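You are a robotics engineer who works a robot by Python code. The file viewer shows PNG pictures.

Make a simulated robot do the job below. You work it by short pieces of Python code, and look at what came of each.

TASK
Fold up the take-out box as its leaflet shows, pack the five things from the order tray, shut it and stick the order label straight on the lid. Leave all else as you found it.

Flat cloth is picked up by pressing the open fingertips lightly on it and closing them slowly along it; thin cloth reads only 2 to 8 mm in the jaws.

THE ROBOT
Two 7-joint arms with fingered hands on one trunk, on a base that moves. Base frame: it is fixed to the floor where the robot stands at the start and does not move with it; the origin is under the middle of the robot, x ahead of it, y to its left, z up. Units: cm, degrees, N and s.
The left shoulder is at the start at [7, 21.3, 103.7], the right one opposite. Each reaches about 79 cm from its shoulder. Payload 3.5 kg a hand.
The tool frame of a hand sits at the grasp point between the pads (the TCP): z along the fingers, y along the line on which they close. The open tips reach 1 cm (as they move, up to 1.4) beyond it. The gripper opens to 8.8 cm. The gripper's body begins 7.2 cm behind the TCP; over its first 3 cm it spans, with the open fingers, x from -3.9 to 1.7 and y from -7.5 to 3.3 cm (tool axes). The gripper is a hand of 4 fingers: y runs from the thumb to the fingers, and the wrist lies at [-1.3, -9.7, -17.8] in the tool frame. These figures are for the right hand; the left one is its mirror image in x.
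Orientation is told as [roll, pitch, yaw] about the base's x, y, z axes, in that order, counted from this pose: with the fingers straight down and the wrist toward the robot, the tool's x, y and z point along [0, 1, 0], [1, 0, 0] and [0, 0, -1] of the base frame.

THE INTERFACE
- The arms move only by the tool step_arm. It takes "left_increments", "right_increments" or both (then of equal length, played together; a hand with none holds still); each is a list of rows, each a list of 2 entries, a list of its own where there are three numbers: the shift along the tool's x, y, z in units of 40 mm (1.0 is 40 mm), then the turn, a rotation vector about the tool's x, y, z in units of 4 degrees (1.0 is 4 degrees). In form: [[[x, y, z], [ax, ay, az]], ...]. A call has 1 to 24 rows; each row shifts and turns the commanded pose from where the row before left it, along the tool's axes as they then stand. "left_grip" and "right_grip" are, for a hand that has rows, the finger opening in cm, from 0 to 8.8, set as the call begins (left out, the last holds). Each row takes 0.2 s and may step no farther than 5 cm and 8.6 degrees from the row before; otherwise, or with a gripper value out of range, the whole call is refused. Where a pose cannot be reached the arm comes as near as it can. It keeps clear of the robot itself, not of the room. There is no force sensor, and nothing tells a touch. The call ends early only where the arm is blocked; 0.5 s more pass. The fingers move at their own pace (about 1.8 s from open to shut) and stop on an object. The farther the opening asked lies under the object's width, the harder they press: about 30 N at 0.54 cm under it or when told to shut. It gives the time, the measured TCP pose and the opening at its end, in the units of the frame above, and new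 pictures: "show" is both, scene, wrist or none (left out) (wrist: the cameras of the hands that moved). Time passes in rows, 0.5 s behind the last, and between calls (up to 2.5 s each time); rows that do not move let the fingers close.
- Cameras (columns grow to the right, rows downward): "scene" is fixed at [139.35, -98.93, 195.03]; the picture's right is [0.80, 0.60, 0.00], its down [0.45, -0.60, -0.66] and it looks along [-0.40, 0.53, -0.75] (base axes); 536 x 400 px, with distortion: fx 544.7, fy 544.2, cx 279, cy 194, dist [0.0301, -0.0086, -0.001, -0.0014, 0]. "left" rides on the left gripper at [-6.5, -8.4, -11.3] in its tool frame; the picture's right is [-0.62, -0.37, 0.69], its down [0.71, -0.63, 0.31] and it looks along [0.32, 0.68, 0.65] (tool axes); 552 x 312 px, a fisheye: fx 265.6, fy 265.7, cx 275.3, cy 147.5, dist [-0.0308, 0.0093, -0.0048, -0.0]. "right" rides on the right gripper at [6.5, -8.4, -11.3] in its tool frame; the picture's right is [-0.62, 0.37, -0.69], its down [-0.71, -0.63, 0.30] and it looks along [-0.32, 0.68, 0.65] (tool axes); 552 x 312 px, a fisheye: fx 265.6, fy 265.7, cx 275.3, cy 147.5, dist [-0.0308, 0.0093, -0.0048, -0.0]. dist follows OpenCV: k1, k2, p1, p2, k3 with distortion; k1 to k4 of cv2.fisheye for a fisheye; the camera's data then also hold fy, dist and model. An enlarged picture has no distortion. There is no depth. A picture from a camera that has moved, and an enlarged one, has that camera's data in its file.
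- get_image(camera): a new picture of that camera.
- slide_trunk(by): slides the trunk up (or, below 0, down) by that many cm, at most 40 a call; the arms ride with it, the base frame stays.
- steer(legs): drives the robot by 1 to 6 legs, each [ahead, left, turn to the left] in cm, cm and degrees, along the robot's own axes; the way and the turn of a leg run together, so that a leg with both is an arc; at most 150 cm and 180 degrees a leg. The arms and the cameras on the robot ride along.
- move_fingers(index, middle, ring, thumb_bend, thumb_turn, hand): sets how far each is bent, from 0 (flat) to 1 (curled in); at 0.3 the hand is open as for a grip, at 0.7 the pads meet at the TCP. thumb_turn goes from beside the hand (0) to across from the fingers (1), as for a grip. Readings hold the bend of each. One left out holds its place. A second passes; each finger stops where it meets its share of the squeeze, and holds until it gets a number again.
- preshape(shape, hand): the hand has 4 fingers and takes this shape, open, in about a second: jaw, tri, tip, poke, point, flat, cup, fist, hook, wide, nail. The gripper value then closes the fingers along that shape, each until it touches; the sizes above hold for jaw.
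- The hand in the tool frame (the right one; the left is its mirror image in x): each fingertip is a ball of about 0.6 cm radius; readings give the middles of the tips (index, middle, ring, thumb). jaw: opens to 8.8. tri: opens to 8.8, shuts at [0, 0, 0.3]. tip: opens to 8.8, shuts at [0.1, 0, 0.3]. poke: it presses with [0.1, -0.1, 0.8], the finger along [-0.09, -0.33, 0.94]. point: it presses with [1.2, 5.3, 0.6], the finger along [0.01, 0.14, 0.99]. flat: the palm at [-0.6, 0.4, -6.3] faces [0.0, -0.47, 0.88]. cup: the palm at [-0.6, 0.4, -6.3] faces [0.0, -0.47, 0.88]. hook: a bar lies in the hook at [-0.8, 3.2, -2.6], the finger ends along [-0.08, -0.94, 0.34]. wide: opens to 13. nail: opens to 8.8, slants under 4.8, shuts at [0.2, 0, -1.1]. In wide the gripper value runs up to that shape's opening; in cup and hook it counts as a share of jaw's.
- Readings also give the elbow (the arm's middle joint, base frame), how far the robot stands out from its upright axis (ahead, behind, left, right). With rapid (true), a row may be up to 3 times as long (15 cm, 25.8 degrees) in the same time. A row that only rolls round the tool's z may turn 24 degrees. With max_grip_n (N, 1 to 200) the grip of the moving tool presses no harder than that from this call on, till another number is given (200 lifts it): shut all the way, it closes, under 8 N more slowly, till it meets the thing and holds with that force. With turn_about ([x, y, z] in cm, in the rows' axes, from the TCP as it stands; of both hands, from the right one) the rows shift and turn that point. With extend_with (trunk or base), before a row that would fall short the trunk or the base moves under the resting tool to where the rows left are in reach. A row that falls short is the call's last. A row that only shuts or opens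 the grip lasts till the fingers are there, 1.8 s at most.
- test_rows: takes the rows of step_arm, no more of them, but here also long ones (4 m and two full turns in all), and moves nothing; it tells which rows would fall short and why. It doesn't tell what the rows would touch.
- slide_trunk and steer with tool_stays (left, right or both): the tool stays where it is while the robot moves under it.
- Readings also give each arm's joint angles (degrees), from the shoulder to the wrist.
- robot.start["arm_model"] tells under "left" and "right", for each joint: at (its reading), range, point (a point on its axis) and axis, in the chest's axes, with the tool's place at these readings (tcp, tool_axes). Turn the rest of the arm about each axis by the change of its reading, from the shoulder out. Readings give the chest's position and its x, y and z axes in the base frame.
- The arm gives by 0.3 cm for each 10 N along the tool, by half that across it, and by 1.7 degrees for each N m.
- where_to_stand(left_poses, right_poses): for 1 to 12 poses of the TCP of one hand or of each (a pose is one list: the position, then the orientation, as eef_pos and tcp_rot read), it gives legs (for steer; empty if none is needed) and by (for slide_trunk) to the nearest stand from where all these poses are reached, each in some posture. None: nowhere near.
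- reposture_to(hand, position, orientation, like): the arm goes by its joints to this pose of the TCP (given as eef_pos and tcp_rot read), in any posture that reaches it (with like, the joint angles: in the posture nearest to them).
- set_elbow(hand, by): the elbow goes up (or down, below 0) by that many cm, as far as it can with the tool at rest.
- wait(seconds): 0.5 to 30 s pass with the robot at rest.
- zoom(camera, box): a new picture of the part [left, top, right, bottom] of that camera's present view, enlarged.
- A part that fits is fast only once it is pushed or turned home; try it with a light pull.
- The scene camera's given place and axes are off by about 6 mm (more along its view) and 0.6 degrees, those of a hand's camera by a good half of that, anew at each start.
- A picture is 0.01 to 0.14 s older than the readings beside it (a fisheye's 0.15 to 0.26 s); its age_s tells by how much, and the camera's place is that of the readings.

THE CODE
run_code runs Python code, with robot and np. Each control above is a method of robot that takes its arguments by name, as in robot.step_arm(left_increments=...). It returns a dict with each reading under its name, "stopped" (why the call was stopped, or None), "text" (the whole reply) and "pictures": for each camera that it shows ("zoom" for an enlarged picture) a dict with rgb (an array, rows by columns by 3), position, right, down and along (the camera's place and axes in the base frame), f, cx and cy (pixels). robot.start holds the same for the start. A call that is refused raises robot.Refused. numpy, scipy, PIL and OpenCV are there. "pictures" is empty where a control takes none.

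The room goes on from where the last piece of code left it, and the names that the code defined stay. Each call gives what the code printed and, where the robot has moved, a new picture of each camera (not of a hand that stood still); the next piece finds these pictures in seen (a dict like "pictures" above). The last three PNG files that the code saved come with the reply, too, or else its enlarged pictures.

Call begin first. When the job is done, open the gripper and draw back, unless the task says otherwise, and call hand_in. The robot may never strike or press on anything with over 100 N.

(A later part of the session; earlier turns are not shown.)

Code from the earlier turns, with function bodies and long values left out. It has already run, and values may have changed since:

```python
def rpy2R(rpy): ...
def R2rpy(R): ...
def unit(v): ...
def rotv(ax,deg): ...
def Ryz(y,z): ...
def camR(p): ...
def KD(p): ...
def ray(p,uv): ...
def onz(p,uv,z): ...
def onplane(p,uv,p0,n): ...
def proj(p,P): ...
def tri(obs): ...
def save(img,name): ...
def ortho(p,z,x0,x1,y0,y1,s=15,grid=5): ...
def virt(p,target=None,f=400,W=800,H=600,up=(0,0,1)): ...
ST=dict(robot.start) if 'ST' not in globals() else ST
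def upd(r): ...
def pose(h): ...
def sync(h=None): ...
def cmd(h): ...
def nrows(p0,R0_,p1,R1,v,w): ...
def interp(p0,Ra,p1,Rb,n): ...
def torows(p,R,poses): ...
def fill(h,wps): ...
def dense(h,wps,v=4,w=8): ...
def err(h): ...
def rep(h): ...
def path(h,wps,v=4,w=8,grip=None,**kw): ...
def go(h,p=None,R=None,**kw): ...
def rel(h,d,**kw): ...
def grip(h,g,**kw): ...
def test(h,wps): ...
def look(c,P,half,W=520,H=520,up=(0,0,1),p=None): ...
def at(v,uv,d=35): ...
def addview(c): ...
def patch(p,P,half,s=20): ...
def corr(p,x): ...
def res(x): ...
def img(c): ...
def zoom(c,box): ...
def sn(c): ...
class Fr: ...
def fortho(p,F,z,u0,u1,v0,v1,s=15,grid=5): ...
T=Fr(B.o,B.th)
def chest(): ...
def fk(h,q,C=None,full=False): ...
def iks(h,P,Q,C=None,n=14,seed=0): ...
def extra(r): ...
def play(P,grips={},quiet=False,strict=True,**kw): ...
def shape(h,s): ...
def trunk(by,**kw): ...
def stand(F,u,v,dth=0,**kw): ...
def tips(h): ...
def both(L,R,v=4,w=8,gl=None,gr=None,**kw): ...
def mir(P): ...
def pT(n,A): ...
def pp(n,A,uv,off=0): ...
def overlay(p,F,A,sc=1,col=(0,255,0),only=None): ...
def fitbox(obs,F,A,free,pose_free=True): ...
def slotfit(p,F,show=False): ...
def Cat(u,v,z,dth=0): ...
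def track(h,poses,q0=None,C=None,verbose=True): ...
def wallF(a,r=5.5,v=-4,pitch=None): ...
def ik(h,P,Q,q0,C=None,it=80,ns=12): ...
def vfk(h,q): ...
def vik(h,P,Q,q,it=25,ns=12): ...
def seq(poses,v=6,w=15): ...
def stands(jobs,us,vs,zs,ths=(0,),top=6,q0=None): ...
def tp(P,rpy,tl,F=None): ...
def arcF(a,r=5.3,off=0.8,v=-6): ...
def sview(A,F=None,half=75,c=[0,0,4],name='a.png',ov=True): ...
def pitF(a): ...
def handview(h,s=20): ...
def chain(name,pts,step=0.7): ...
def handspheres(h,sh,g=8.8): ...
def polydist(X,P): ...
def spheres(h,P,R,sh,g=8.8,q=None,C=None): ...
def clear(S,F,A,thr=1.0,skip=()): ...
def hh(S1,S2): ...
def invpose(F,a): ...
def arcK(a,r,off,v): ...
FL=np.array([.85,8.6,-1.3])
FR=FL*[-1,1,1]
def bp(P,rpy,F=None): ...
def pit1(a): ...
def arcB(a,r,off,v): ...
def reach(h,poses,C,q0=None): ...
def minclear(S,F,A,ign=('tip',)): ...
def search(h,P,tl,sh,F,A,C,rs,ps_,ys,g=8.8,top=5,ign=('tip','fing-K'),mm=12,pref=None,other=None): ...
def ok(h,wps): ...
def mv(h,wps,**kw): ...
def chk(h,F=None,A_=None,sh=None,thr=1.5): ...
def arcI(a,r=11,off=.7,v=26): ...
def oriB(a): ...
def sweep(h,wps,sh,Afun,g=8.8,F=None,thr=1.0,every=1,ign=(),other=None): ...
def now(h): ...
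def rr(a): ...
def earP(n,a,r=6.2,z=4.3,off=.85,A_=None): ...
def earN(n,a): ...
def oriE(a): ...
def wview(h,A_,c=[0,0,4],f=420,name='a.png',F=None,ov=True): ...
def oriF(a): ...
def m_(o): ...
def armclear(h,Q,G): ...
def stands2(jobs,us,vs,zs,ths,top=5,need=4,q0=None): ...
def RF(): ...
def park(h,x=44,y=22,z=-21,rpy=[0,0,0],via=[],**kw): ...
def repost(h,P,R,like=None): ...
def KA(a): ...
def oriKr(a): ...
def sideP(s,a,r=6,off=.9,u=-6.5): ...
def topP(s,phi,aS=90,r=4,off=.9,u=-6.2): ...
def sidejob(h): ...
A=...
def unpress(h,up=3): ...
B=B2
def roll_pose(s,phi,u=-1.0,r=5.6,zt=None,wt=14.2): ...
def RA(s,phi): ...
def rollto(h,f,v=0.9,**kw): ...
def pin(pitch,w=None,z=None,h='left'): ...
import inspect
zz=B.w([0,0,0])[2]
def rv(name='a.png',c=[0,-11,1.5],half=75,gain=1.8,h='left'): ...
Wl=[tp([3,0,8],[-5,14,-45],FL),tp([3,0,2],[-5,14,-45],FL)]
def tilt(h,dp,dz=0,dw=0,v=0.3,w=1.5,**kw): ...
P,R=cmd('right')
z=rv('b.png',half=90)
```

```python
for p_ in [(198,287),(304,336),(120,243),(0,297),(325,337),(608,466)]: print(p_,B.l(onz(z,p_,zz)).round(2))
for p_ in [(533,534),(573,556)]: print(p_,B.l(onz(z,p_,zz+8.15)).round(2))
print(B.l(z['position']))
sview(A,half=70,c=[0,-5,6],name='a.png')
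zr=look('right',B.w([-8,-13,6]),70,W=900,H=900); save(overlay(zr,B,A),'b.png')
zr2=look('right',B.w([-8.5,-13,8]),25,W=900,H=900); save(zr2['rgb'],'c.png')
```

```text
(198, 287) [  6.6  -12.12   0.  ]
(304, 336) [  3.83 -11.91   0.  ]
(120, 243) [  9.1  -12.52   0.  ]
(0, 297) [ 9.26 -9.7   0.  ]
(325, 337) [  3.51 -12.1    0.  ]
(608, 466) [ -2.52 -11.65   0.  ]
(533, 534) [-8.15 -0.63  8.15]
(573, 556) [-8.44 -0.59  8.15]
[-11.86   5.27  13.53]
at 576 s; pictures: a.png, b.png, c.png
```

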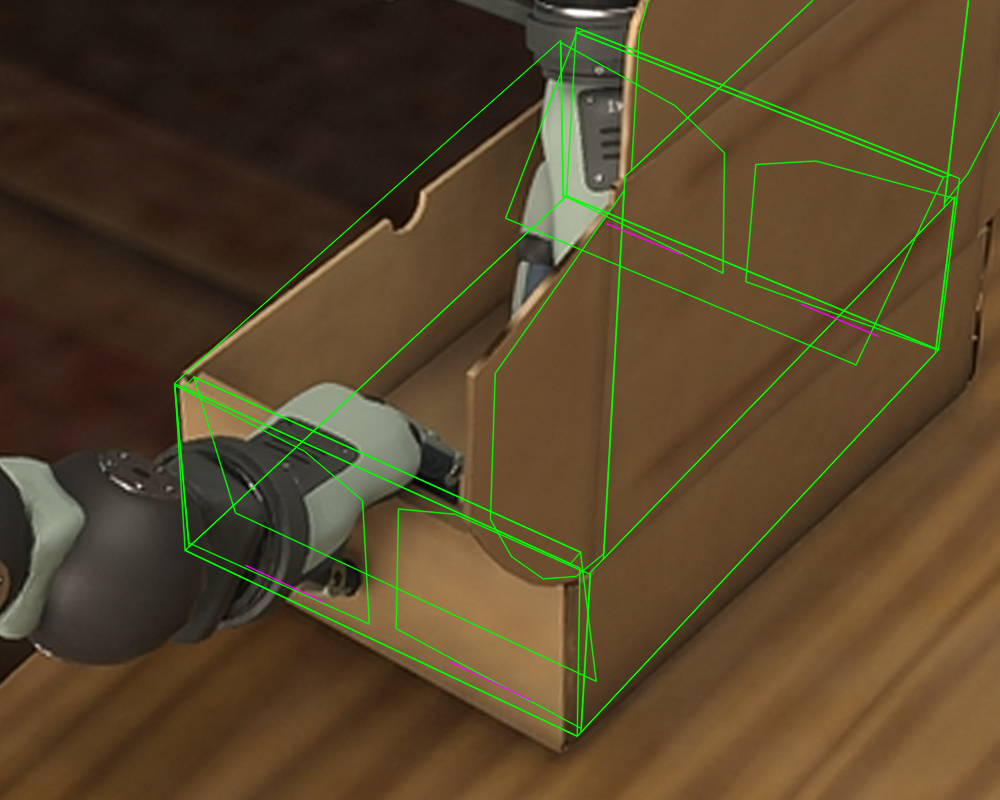

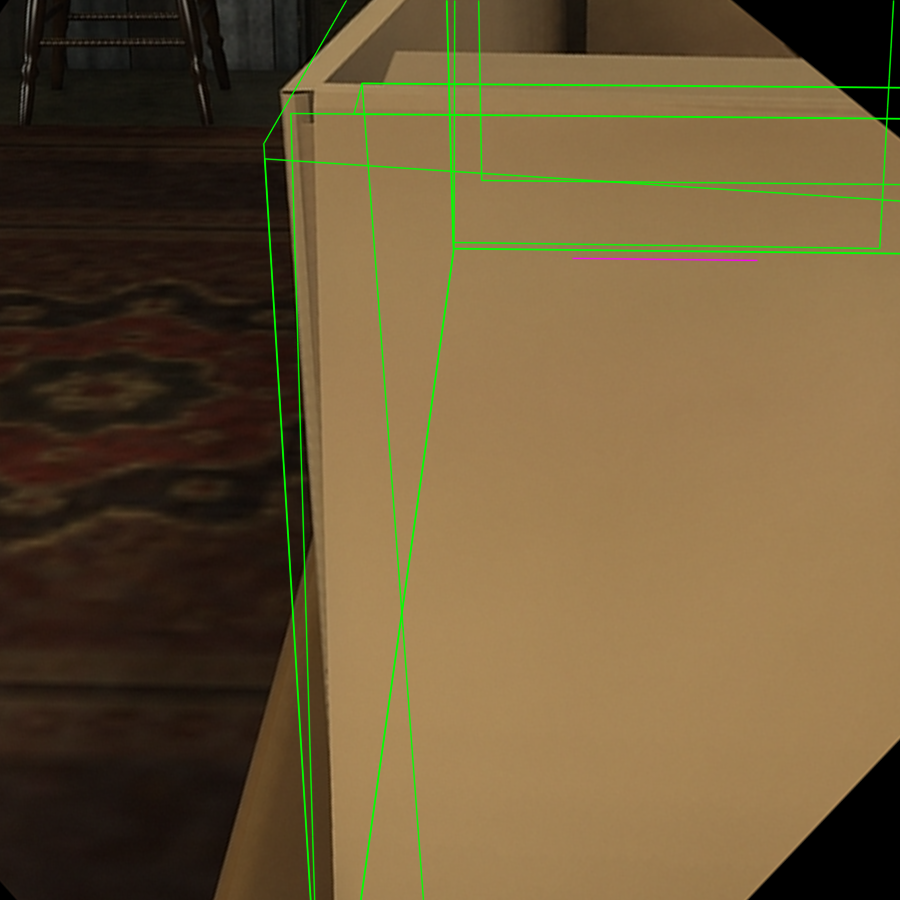

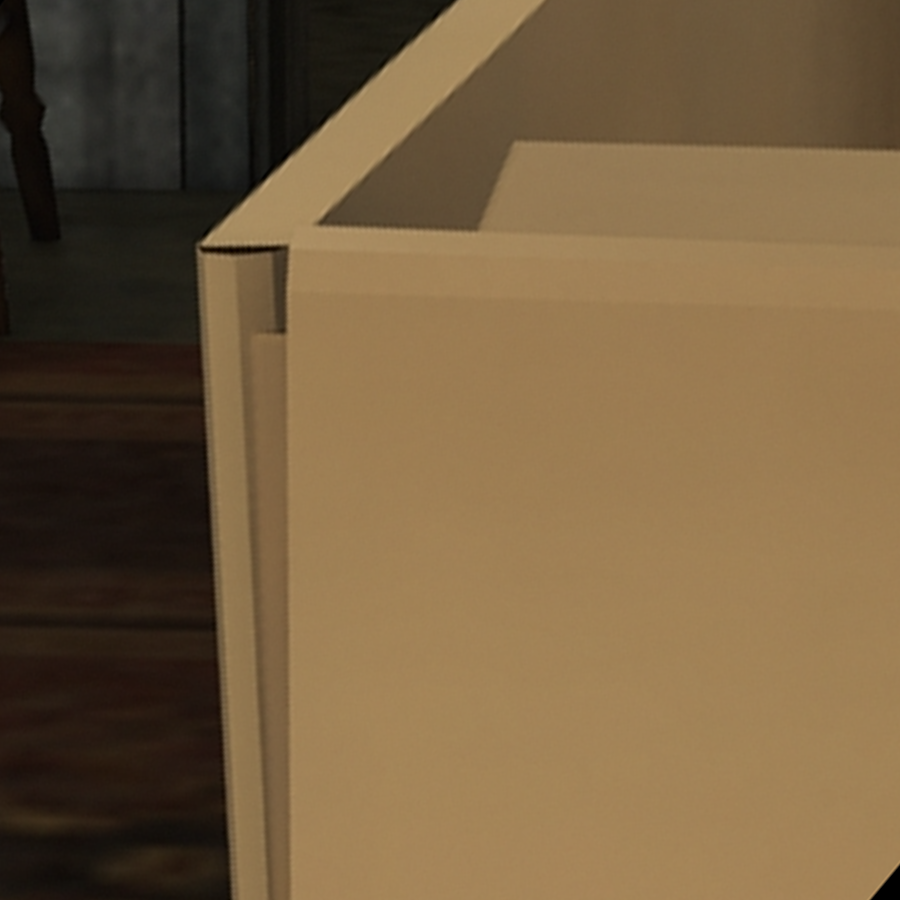

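```python
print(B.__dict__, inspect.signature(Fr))
def shiftB(du,dv,dth):
    global B
    o=B.w([du,dv,0]); B=Fr(o,B.th+dth); print('B',T.l(o).round(2),round(B.th-T.th,2))
shiftB(1.0,0,-3.3)
mv('right',[pin(-12,12.6,3.7,'right')],v=0.3,w=2.5,grip=2.5,max_grip_n=200)
mv('right',[pin(-3,12.6,2.4,'right')],v=0.4,w=2)
print([B.l(t).round(2) for t in tips('right')]); z=rv('a.png',half=90)
grip('right',0.0); print([B.l(t).round(2) for t in tips('right')]); z=rv('b.png',half=90)
```

```text
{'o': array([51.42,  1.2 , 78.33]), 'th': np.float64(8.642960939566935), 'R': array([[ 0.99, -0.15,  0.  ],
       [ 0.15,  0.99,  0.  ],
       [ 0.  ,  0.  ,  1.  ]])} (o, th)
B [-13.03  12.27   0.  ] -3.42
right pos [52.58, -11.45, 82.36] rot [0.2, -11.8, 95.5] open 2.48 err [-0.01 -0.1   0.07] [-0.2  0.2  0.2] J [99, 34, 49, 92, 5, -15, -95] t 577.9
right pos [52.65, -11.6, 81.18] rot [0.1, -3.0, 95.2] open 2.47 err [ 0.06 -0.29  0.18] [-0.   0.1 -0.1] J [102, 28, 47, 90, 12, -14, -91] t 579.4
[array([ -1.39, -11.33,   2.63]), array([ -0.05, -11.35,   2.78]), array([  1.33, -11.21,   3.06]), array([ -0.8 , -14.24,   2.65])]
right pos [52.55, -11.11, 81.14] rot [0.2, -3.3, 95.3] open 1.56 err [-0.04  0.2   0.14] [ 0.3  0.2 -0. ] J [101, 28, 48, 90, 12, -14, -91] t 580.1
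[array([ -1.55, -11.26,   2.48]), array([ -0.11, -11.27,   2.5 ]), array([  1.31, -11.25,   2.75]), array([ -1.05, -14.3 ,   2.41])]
at 580 s; pictures: scene, right, a.png, b.png
```

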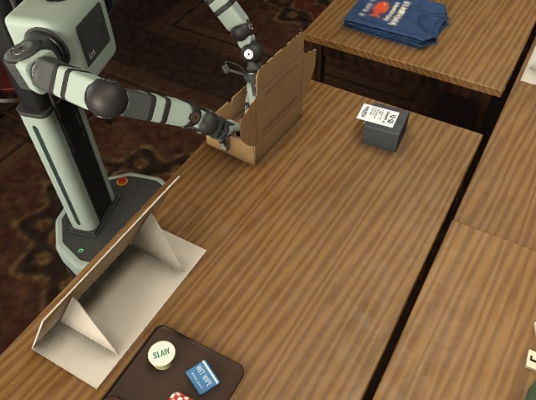

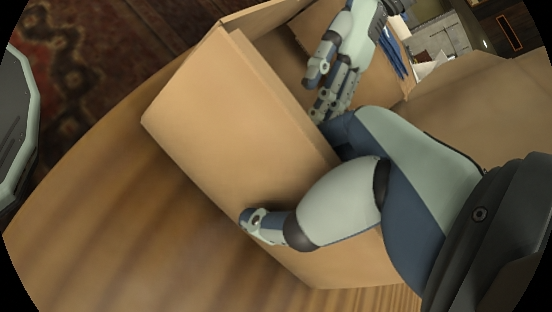

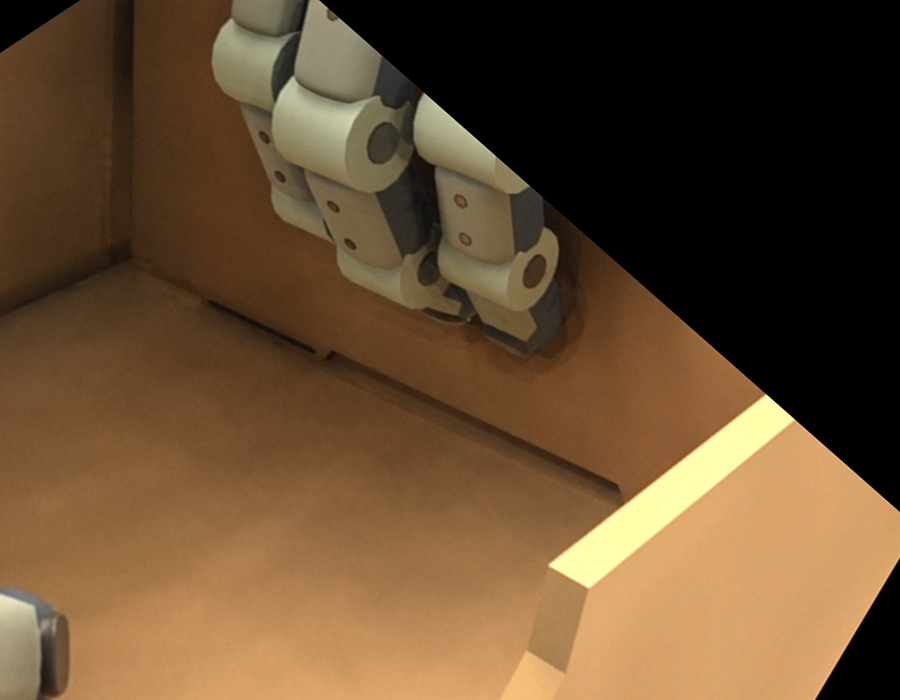

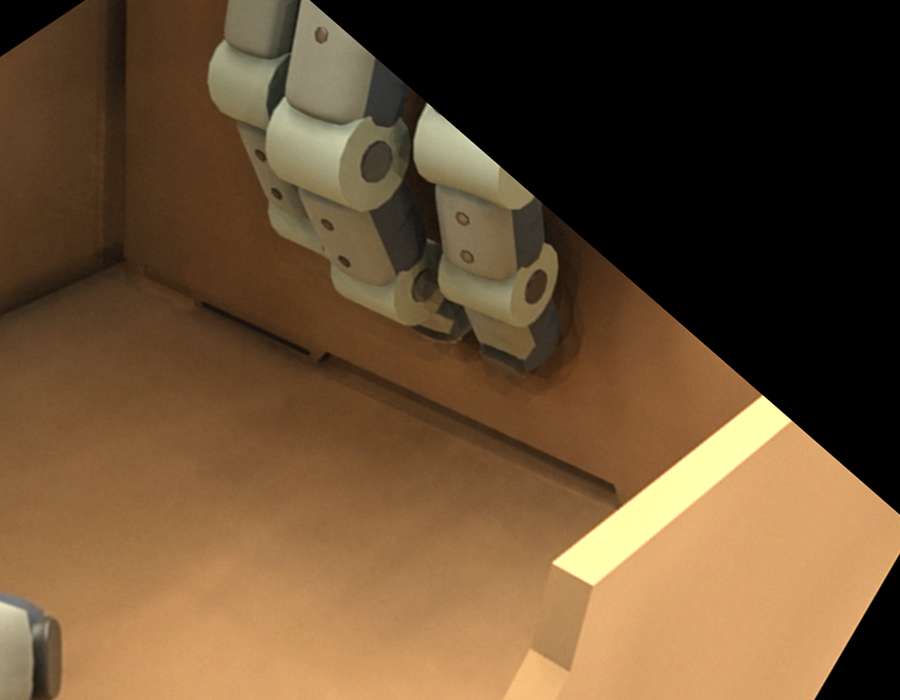

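```python
for p_ in [(203,303),(308,353)]: print(p_,B.l(onz(z,p_,zz)).round(2))
W=[pin(8,12.7,2.7,'right'),pin(16,12.7,2.7,'right')]
sweep('right',W,'jaw',A,g=2.4,thr=1.0,other=now('left'))
```

```text
(203, 303) [  6.16 -11.36   0.  ]
(308, 353) [  3.44 -11.3    0.  ]
0 [105, 19, 46, 86, 22, -17, -86] 0.0 {'thumb-Fr': 0.6, 'ttip-Fr': 0.6, 'thumb-Sr': -0.1, 'ttip-Sr': 0.3, 'palm-Gr': 0.9, 'thumb-Gr': -0.1, 'palm-Ir': 0.9, 'fing-Ir': 0.9, 'tip-Ir': -0.4, 'thumb-Ir': 0.7}
1 [106, 13, 45, 81, 28, -20, -84] 0.0 {'thumb-Fr': 0.1, 'ttip-Fr': 0.5, 'thumb-Sr': -0.7, 'ttip-Sr': 0.2, 'thumb-Gr': -0.6, 'thumb-Ir': -0.1, 'fing-Ir': 0.9, 'tip-Ir': -0.5}
at 580 s; pictures: none, as the robot has not moved
```

```python
def tp_(h): print('tips',[B.l(t).round(2)[1:].tolist() for t in tips(h)],ST[h+'_opening'])
mv('right',[pin(4,12.7,2.7,'right'),pin(12,12.7,2.7,'right')],v=0.4,w=2,grip=3.2); tp_('right')
z=rv('a.png',half=90)
grip('right',0.0); tp_('right')
z=rv('b.png',half=90)
tilt('right',-8); tp_('right')
z=rv('c.png',half=90)
```

```text
right pos [52.58, -11.26, 81.18] rot [0.0, 11.8, 95.5] open 3.25 err [-0.01  0.08 -0.11] [0.2 0.  0.2] J [106, 16, 45, 84, 24, -18, -84] t 583.0
tips [[-10.46, 2.09], [-10.48, 2.1], [-10.36, 2.33], [-14.88, 3.1]] 3.25
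right pos [52.62, -11.5, 81.2] rot [0.1, 11.8, 95.4] open 1.22 err [ 0.03 -0.16 -0.09] [0.2 0.1 0. ] J [106, 16, 45, 84, 24, -18, -84] t 584.5
tips [[-12.37, 2.57], [-12.27, 2.61], [-12.2, 2.89], [-13.92, 2.99]] 1.22
right pos [52.69, -11.47, 81.26] rot [-0.1, 4.4, 95.5] open 0.77 err [ 0.1  -0.13 -0.21] [-0.4 -0.1  0.2] J [105, 22, 46, 88, 18, -16, -87] t 586.1
tips [[-12.31, 2.69], [-12.25, 2.68], [-12.28, 3.06], [-13.9, 2.91]] 0.77
at 586 s; pictures: scene, right, a.png, b.png, c.png
```

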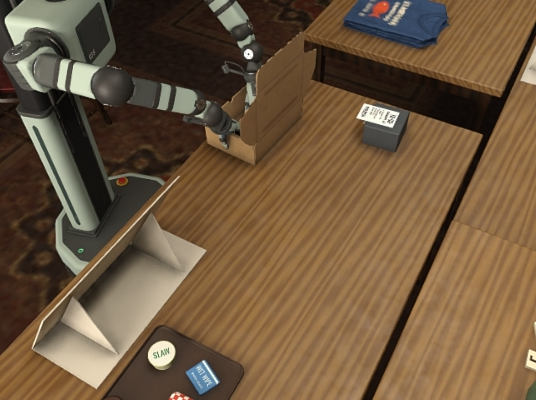

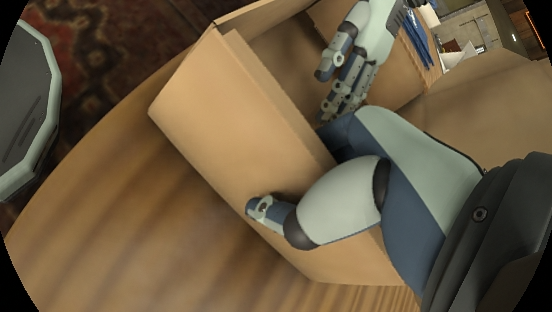

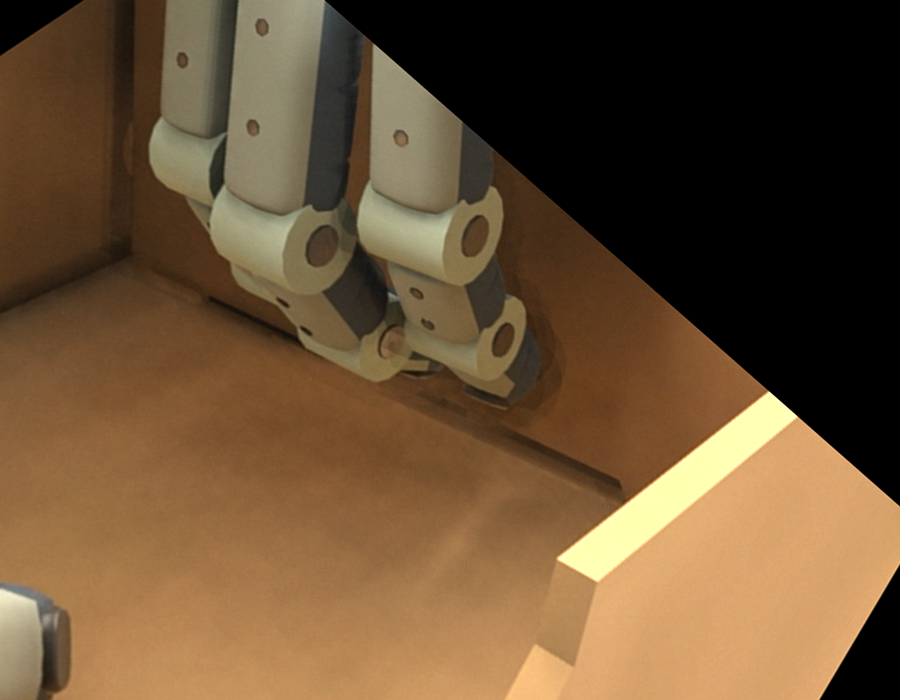

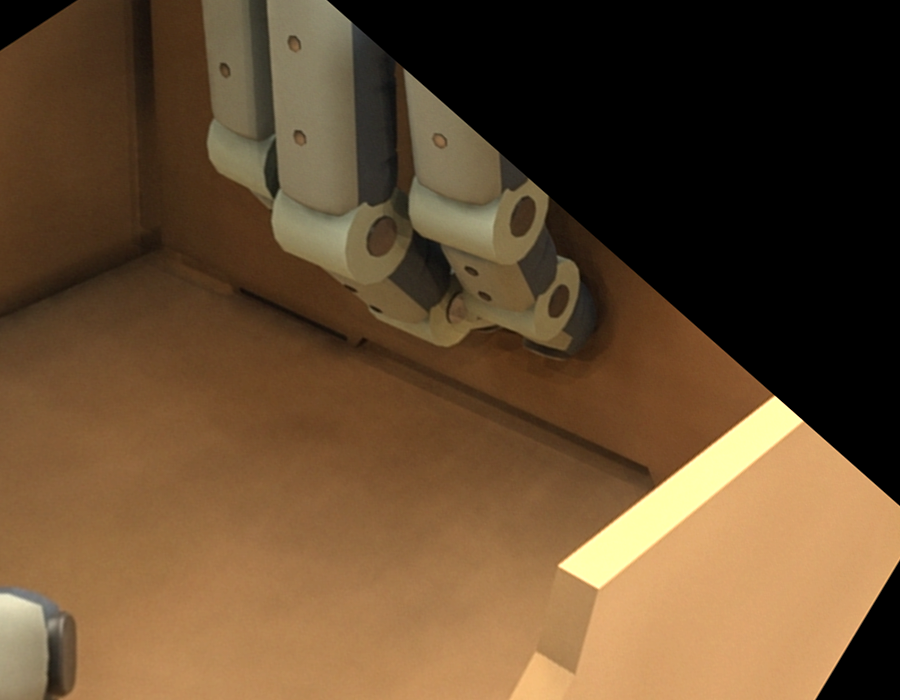

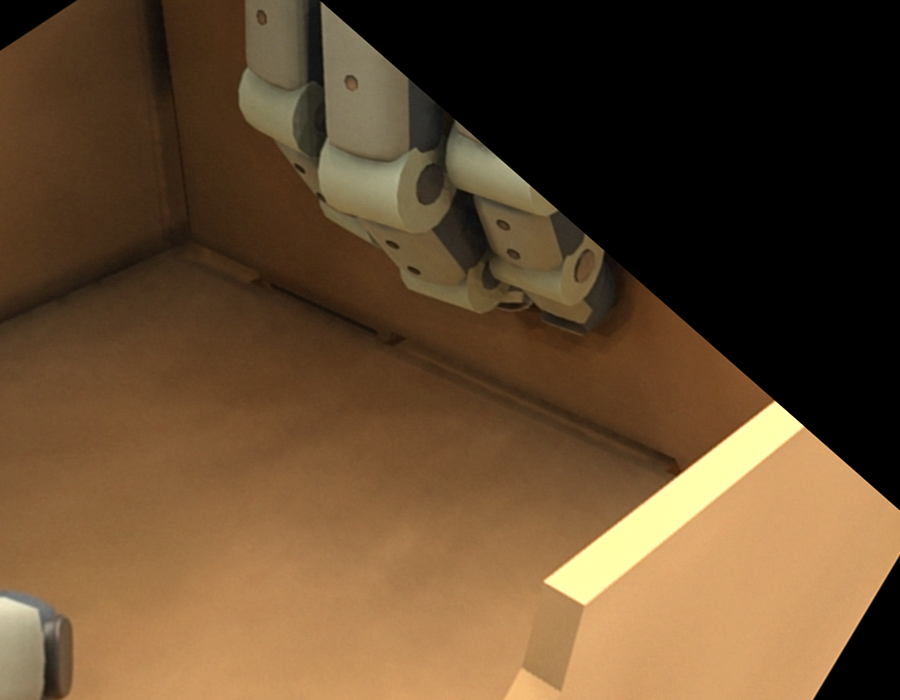

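```python
for p_ in [(272,287),(378,333),(190,243)]: print(p_,B.l(onz(z,p_,zz)).round(2))
z=rv('a.png',c=[4.7,-12.5,0],half=28,gain=2.6)
tilt('right',6,dz=-0.2); tp_('right')
z=rv('b.png',c=[4.7,-12.5,0],half=28,gain=2.6)
```

```text
(272, 287) [  5.63 -12.54   0.  ]
(378, 333) [  2.97 -12.55   0.  ]
(190, 243) [  8.17 -12.78   0.  ]
right pos [52.67, -11.39, 81.15] rot [0.0, 9.9, 95.6] open 0.75 err [ 0.08 -0.06  0.01] [0.1 0.  0.3] J [106, 18, 45, 86, 22, -18, -85] t 587.5
tips [[-12.26, 2.54], [-12.22, 2.67], [-12.3, 2.86], [-13.78, 2.88]] 0.75
at 587 s; pictures: scene, right, a.png, b.png
```

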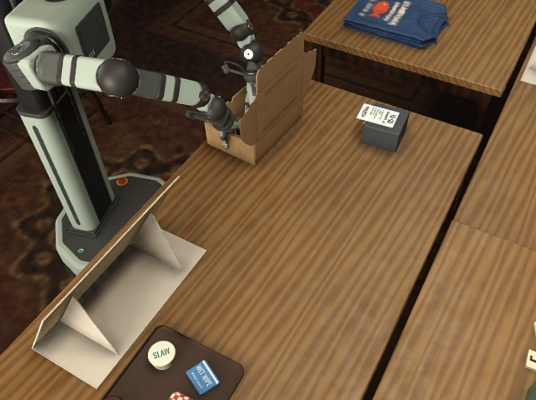

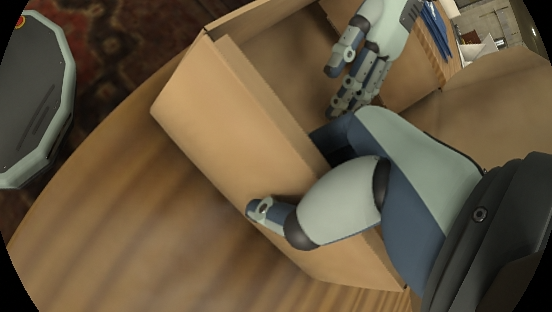

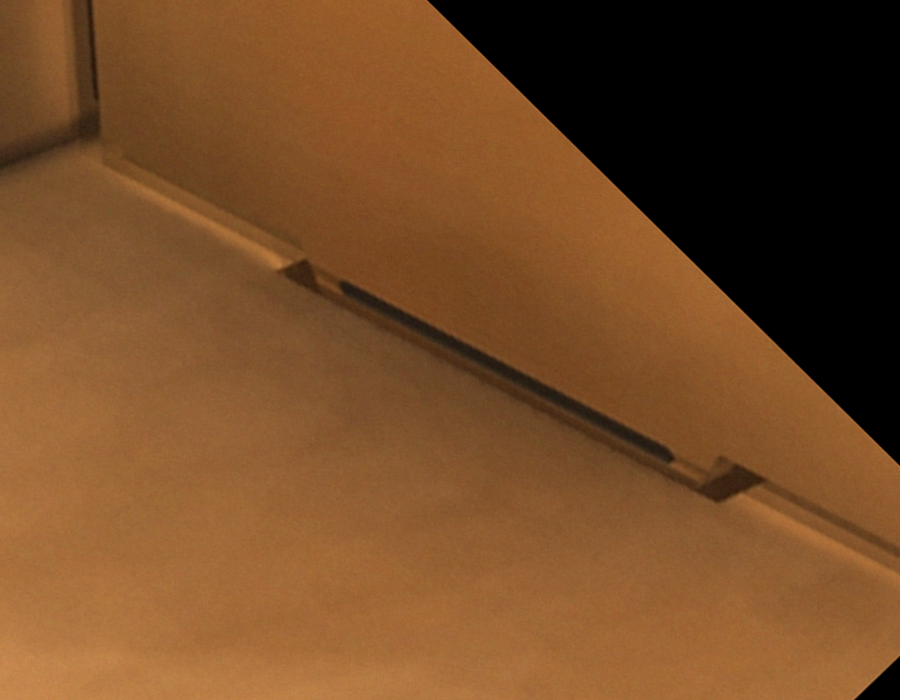

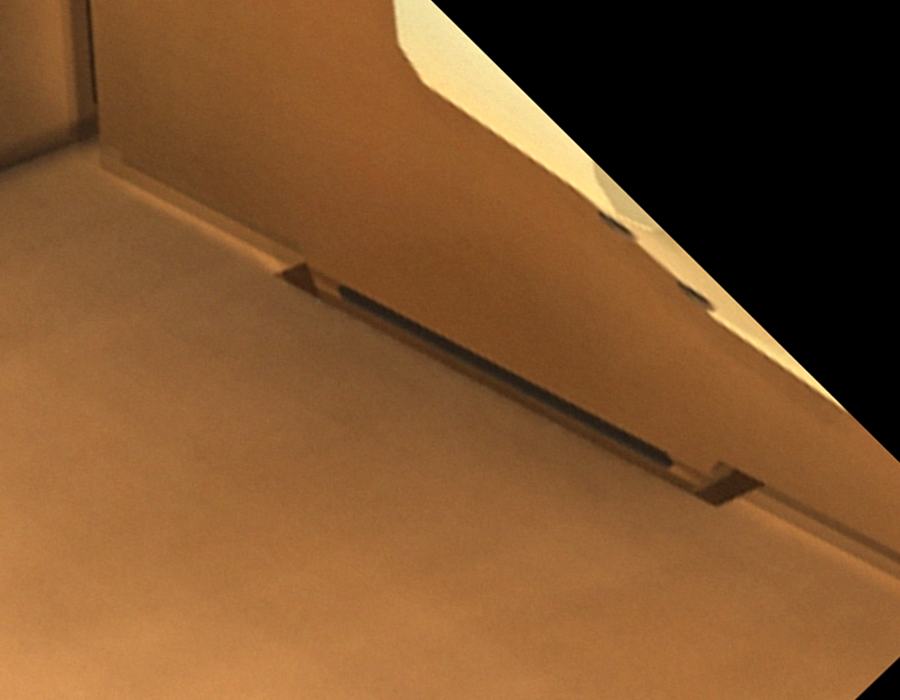

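```python
mv('right',[pin(3,13.0,2.9,'right')],v=0.3,w=1.5,grip=3.6); tp_('right')
z=rv('a.png',c=[4.7,-12.5,0],half=28,gain=2.6)
mv('right',[pin(0,13.0,7,'right'),pin(0,13.0,14,'right')],v=1.5,w=2,grip=4.5)
z=rv('b.png',half=90)
```

```text
right pos [52.55, -11.73, 81.63] rot [0.1, 3.0, 95.4] open 3.31 err [-0.08 -0.05  0.13] [-0.   0.1  0.1] J [105, 24, 47, 89, 18, -15, -88] t 589.0
tips [[-10.74, 2.93], [-10.79, 2.82], [-10.7, 3.15], [-15.52, 3.14]] 3.31
right pos [52.59, -11.74, 92.77] rot [0.2, 0.3, 95.2] open 4.3 err [-0.04 -0.05  0.17] [-0.3  0.2 -0.1] J [118, 29, 51, 96, 23, -22, -83] t 591.0
at 591 s; pictures: scene, right, a.png, b.png
```

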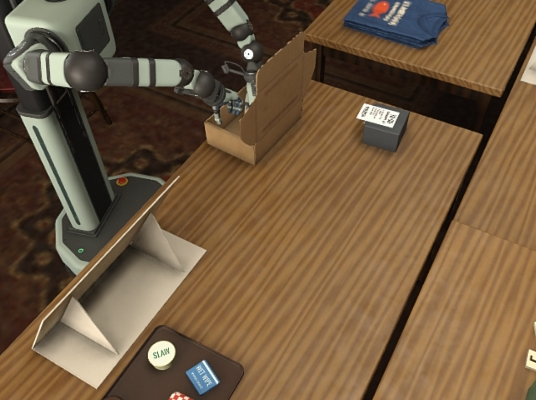

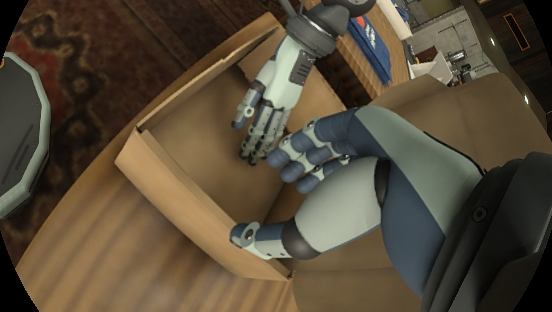

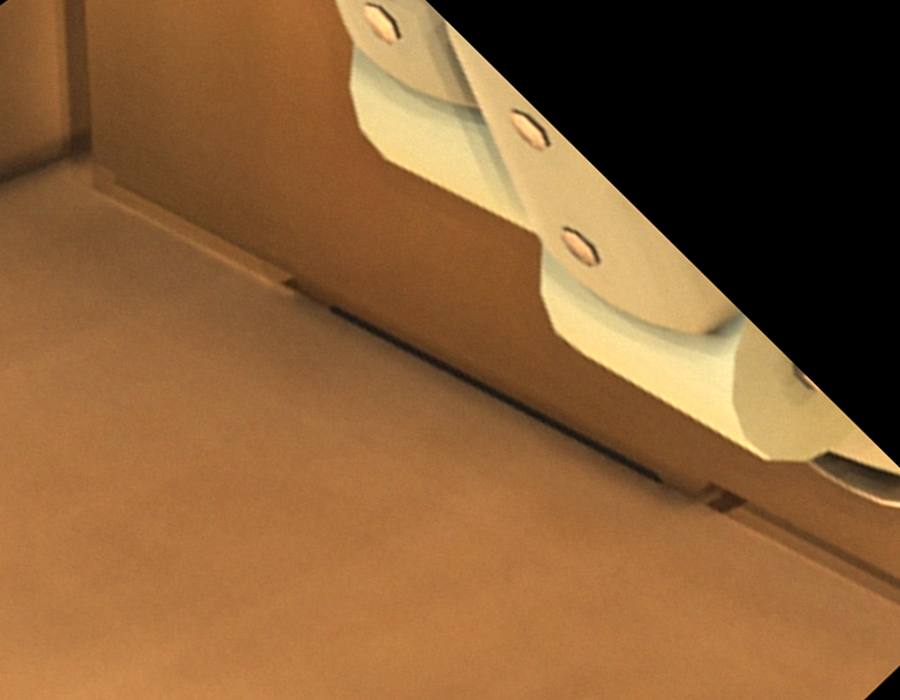

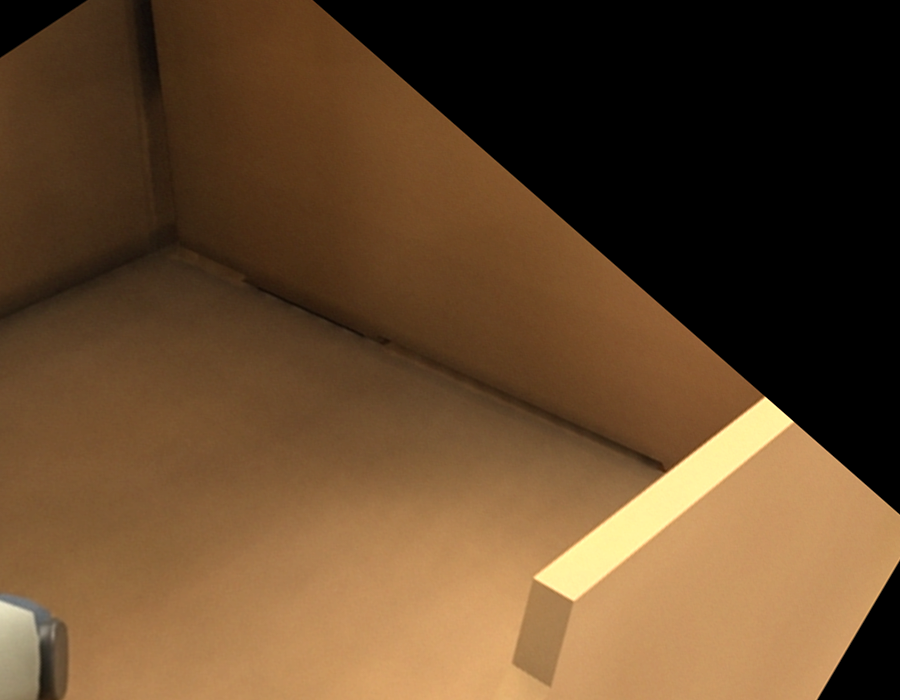

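```python
unpress('left')
mv('left',[tp([2,1,10],[-5,14,-35],FL),tp([0,3,14],[-5,14,-20],FL)],v=2,w=4)
A.update(Sr=90,Gr=90,Ir=90,Kr=90,Fr=90,F=90,K=90)
z=rv('a.png',c=[0,-12.5,1],half=60,gain=2.0)
wview('left',A,c=[0,0,3],f=420,name='b.png')
sview(A,half=70,c=[0,0,6],name='c.png')
```

```text
left pos [43.33, 5.28, 93.17] rot [-5.1, 13.8, -14.9] open 0.0 err [-0.2  -0.31 -0.06] [-0.1 -0.2 -0.2] J [140, 10, 13, 104, -2, -21, -35] t 594.9
at 595 s; pictures: scene, left, a.png, b.png, c.png
```

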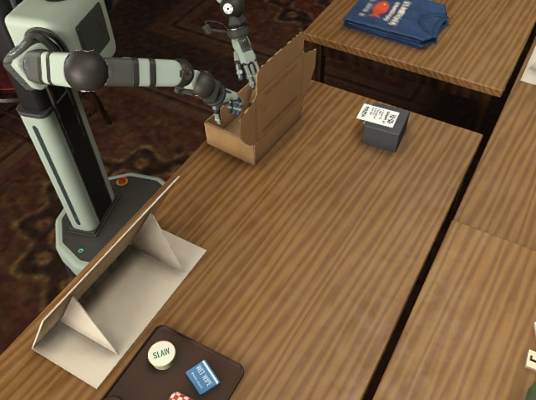

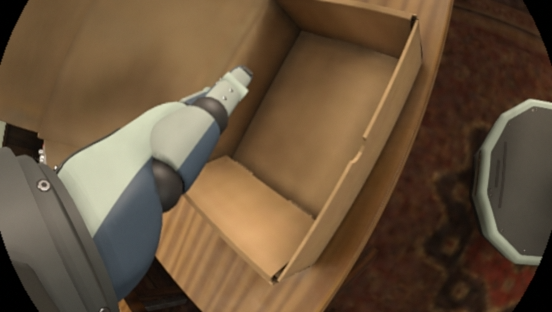

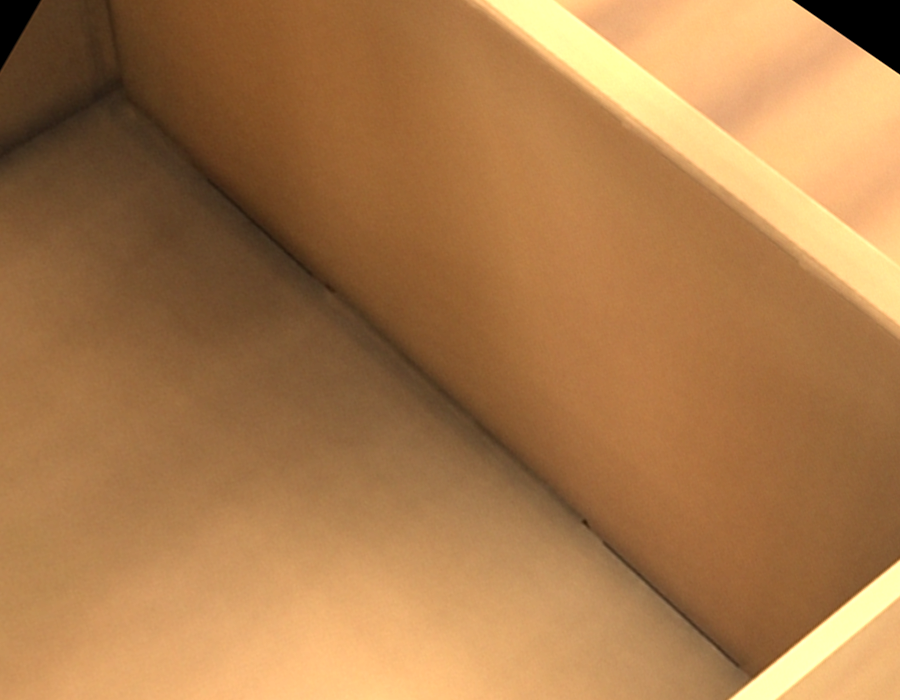

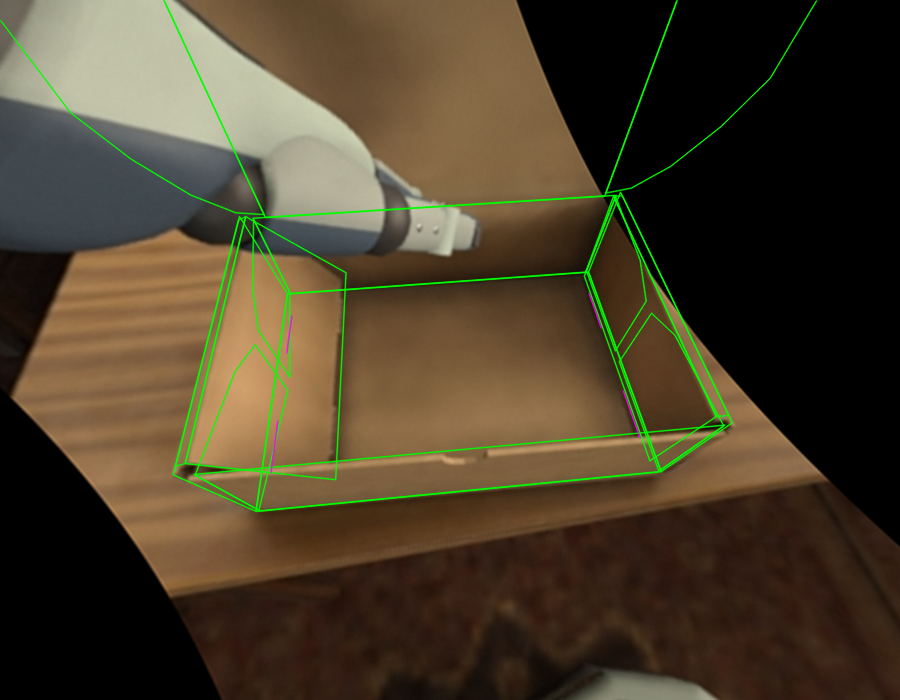

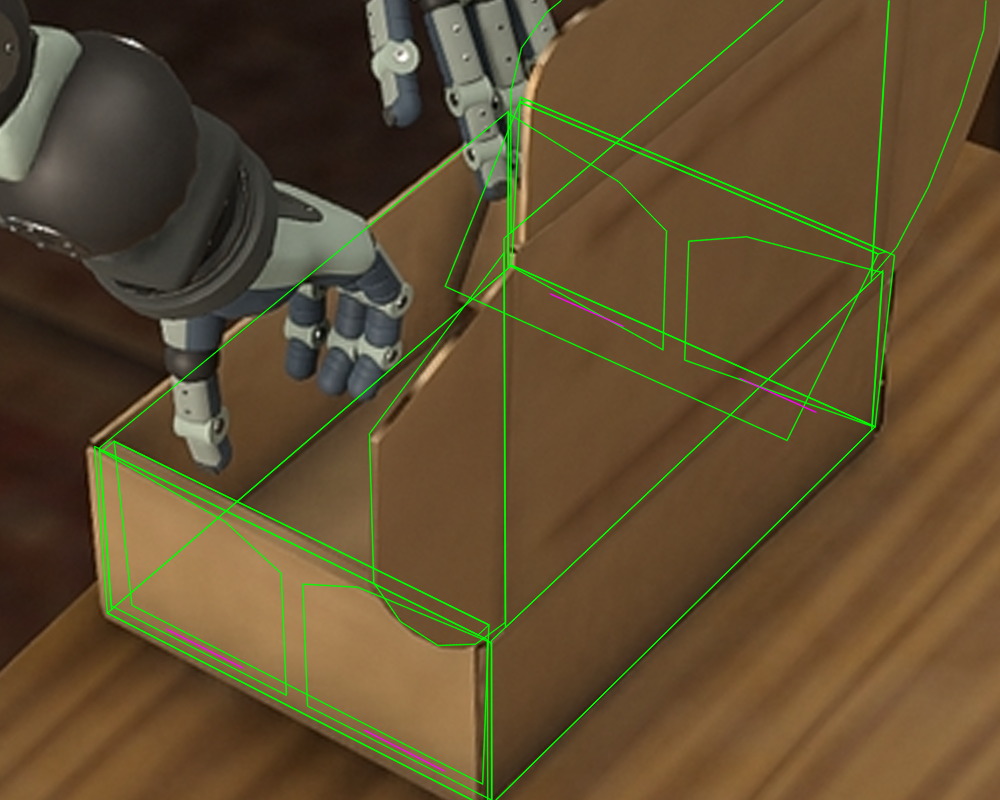

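```python
shiftB(-0.2,-0.15,-0.3)
mv('right',[bp([-3,-14,18],[0,0,60]),bp([-4,-13,18],[0,5,30])],v=3,w=6)
mv('left',[tp([2,6,18],[-5,14,-10],FL)],v=3,w=6)
jobs={'left':[(lambda p:(p[0]+[0,0,9],p[1]))(roll_pose(1,135,wt=14.3)[0])]+[roll_pose(1,f,wt=14.3)[0] for f in (135,150)]+[pin(12,12.7,2.7),pin(0,12.7,2.7)],'right':[tp([3,0,-0.8],[5,14,45],FR),tp([3,0,12],[5,14,45],FR)]}
stands2(jobs,[-70,-66,-62],[20,25,30,35,40],[109,113,117],[-25,-15,-5])
```

```text
B [-13.24  12.13   0.  ] -3.72
right pos [49.49, -12.19, 95.97] rot [0.1, 5.1, 34.8] open 4.3 err [ 0.11 -0.07 -0.36] [ 0.   0.1 -0.3] J [128, 18, 59, 112, 55, 5, -9] t 597.7
left pos [44.72, 6.83, 97.15] rot [-5.2, 14.0, -5.0] open 0.0 err [-0.28 -0.29 -0.08] [-0.2  0.   0. ] J [144, 10, 13, 100, 2, -26, -26] t 598.5
[-62.0, 30.0, 109.0, -15.0] margin 39 clr 25.3 | l 39 [128, 33, 33, 105, -6, -25, -81]->[114, 28, 39, 100, 10, -18, -90] | r 42 [113, 23, 38, 96, 21, -15, -67]->[128, 27, 46, 99, 35, -27, -65]
[-62.0, 25.0, 117.0, -15.0] margin 39 clr 25.3 | l 40 [122, 32, 17, 104, -20, -22, -88]->[108, 27, 23, 97, -6, -16, -94] | r 39 [99, 16, 41, 89, 21, -6, -67]->[115, 22, 50, 99, 33, -14, -63]
[-62.0, 30.0, 113.0, -15.0] margin 38 clr 25.3 | l 38 [123, 31, 29, 104, -11, -22, -83]->[109, 26, 35, 97, 5, -16, -91] | r 44 [108, 21, 36, 93, 18, -12, -69]->[123, 27, 45, 99, 32, -22, -66]
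[-62.0, 40.0, 109.0, -25.0] margin 38 clr 25.3 | l 39 [125, 34, 39, 105, 1, -16, -76]->[111, 28, 44, 98, 15, -12, -83] | r 38 [110, 15, 32, 77, 14, -31, -75]->[124, 18, 38, 80, 25, -42, -75]
[-62.0, 25.0, 113.0, -15.0] margin 37 clr 25.3 | l 37 [129, 34, 19, 107, -17, -25, -86]->[114, 29, 25, 101, -2, -18, -93] | r 40 [105, 17, 43, 93, 24, -8, -65]->[120, 23, 52, 100, 35, -18, -61]
at 599 s; pictures: scene, right, left
```

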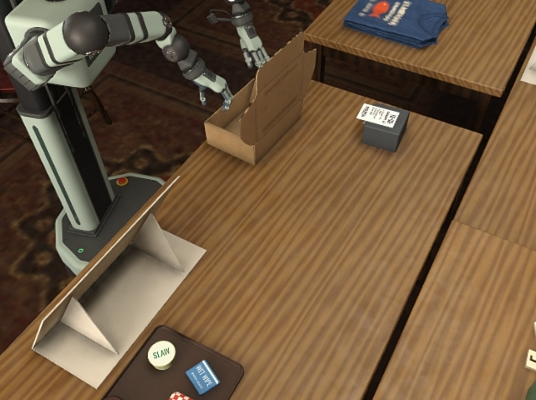

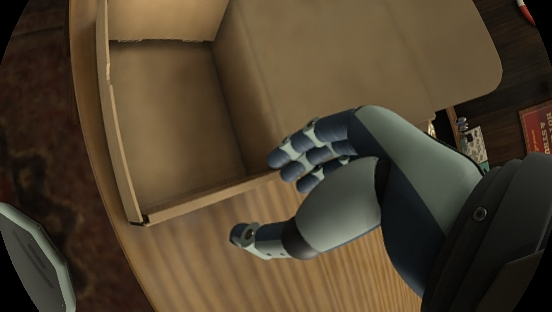

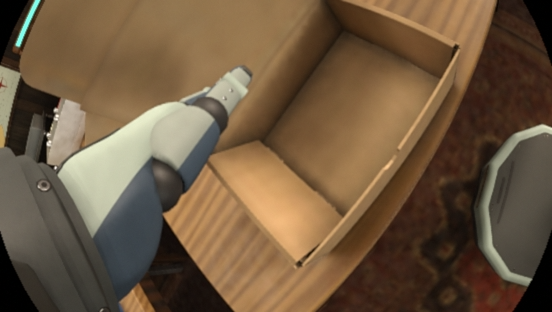

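```python
stand(T,-80,-8,dth=15); stand(T,-80,31,dth=-15)
print(B.l(pose('left')[0]),B.l(pose('right')[0]),[B.l(t) for t in tips('left')])
stand(T,-70,31,dth=-15)
print(B.l(pose('left')[0]),R2rpy(B.R.T@pose('left')[1]),B.l(pose('right')[0]),R2rpy(B.R.T@pose('right')[1]),[B.l(t) for t in tips('left')])
print(ST['left_joint angles'],ST['right_joint angles'])
```

```text
[] None [-10.48, -28.99, 23.5] [-79.81  -8.13]
[] None [-16.51, 8.6, -7.4] [-80.04  29.94]
[-13.59  16.2   18.89] [-21.03  -1.91  17.77] [array([-7.73, 10.15, 18.94]), array([-6.49, 11.35, 17.88]), array([-5.29, 12.86, 18.63]), array([-11.3 ,  10.24,  21.84])]
[] None [-7.25, 11.5, -6.0] [-70.45  31.4 ]
[-3.93 19.13 18.66] [ -5.2   14.1  -39.74] [-11.     0.95  17.76] [0.   5.   0.46] [array([ 2.04, 13.2 , 18.71]), array([ 3.26, 14.42, 17.65]), array([ 4.43, 15.95, 18.4 ]), array([-1.53, 13.22, 21.61])]
[143.3, 10.3, 13.4, 100.2, 2.5, -25.7, -25.6] [128.3, 18.3, 58.7, 112.0, 54.5, 4.6, -9.5]
at 606 s; pictures: scene, right, left
```

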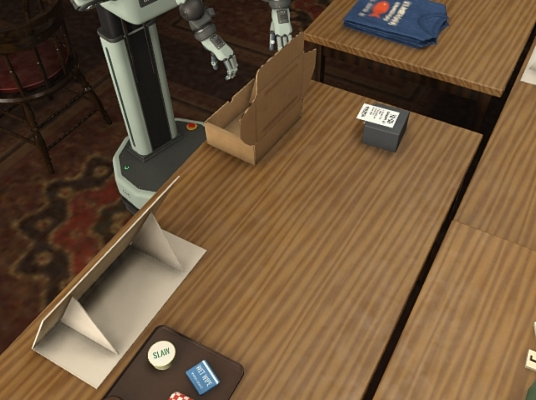

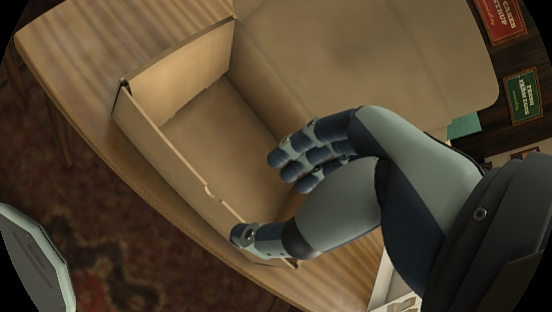

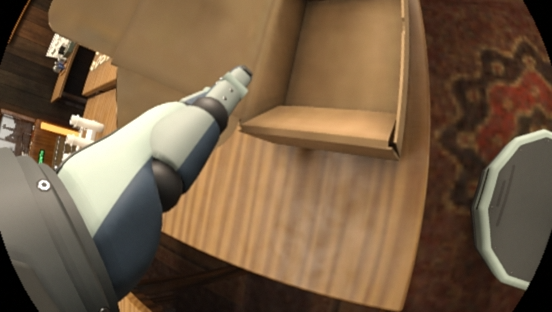

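```python
shape('left','jaw'); grip('left',7.0,max_grip_n=200)
mv('left',[bp([-1,15,17],[0,0,-65]),bp([-1,11.5,14],[0,-10,-90])],v=3,w=6)
mv('right',[bp([-8,-3,17],[3,10,10])],v=3,w=6)
shape('right','flat')
mv('right',[tp([1,-4,13],[5,14,25],FR)],v=3,w=6)
stand(T,-63,31,dth=-15,tool_stays='both')
wview('right',A,c=[0,4,3],f=480,name='a.png')
sview(A,half=70,c=[0,0,6],name='b.png')
print(hh(now('left'),now('right')))
```

```text
left pos [46.5, 20.08, 97.15] rot [-5.2, 14.1, -34.7] open 6.14 err [-0.13  0.19  0.16] [0. 0. 0.] J [143, 10, 13, 100, 2, -26, -26] t 608.6
left pos [50.1, 12.61, 92.54] rot [-0.1, -10.2, -85.0] open 7.02 err [-0.12  0.06  0.21] [-0.2  0.1 -0.1] J [120, 16, 17, 79, -30, -34, -66] t 611.3
right pos [44.29, -2.47, 95.45] rot [2.8, 10.1, 15.3] open 4.3 err [-0.23  0.04  0.12] [-0.2  0.   0.3] J [125, 24, 55, 101, 46, -7, -32] t 612.3
right pos [45.48, -6.4, 92.27] rot [4.8, 14.0, 29.7] open 0.0 err [-0.13 -0.19  0.04] [-0.2 -0.1 -0.3] J [121, 26, 49, 91, 39, -18, -54] t 614.4
[] None [0.4, 11.92, -5.7] [-62.83  30.65]
(8.1, 'fing', 'ttip')
at 617 s; pictures: scene, right, left, a.png, b.png
```

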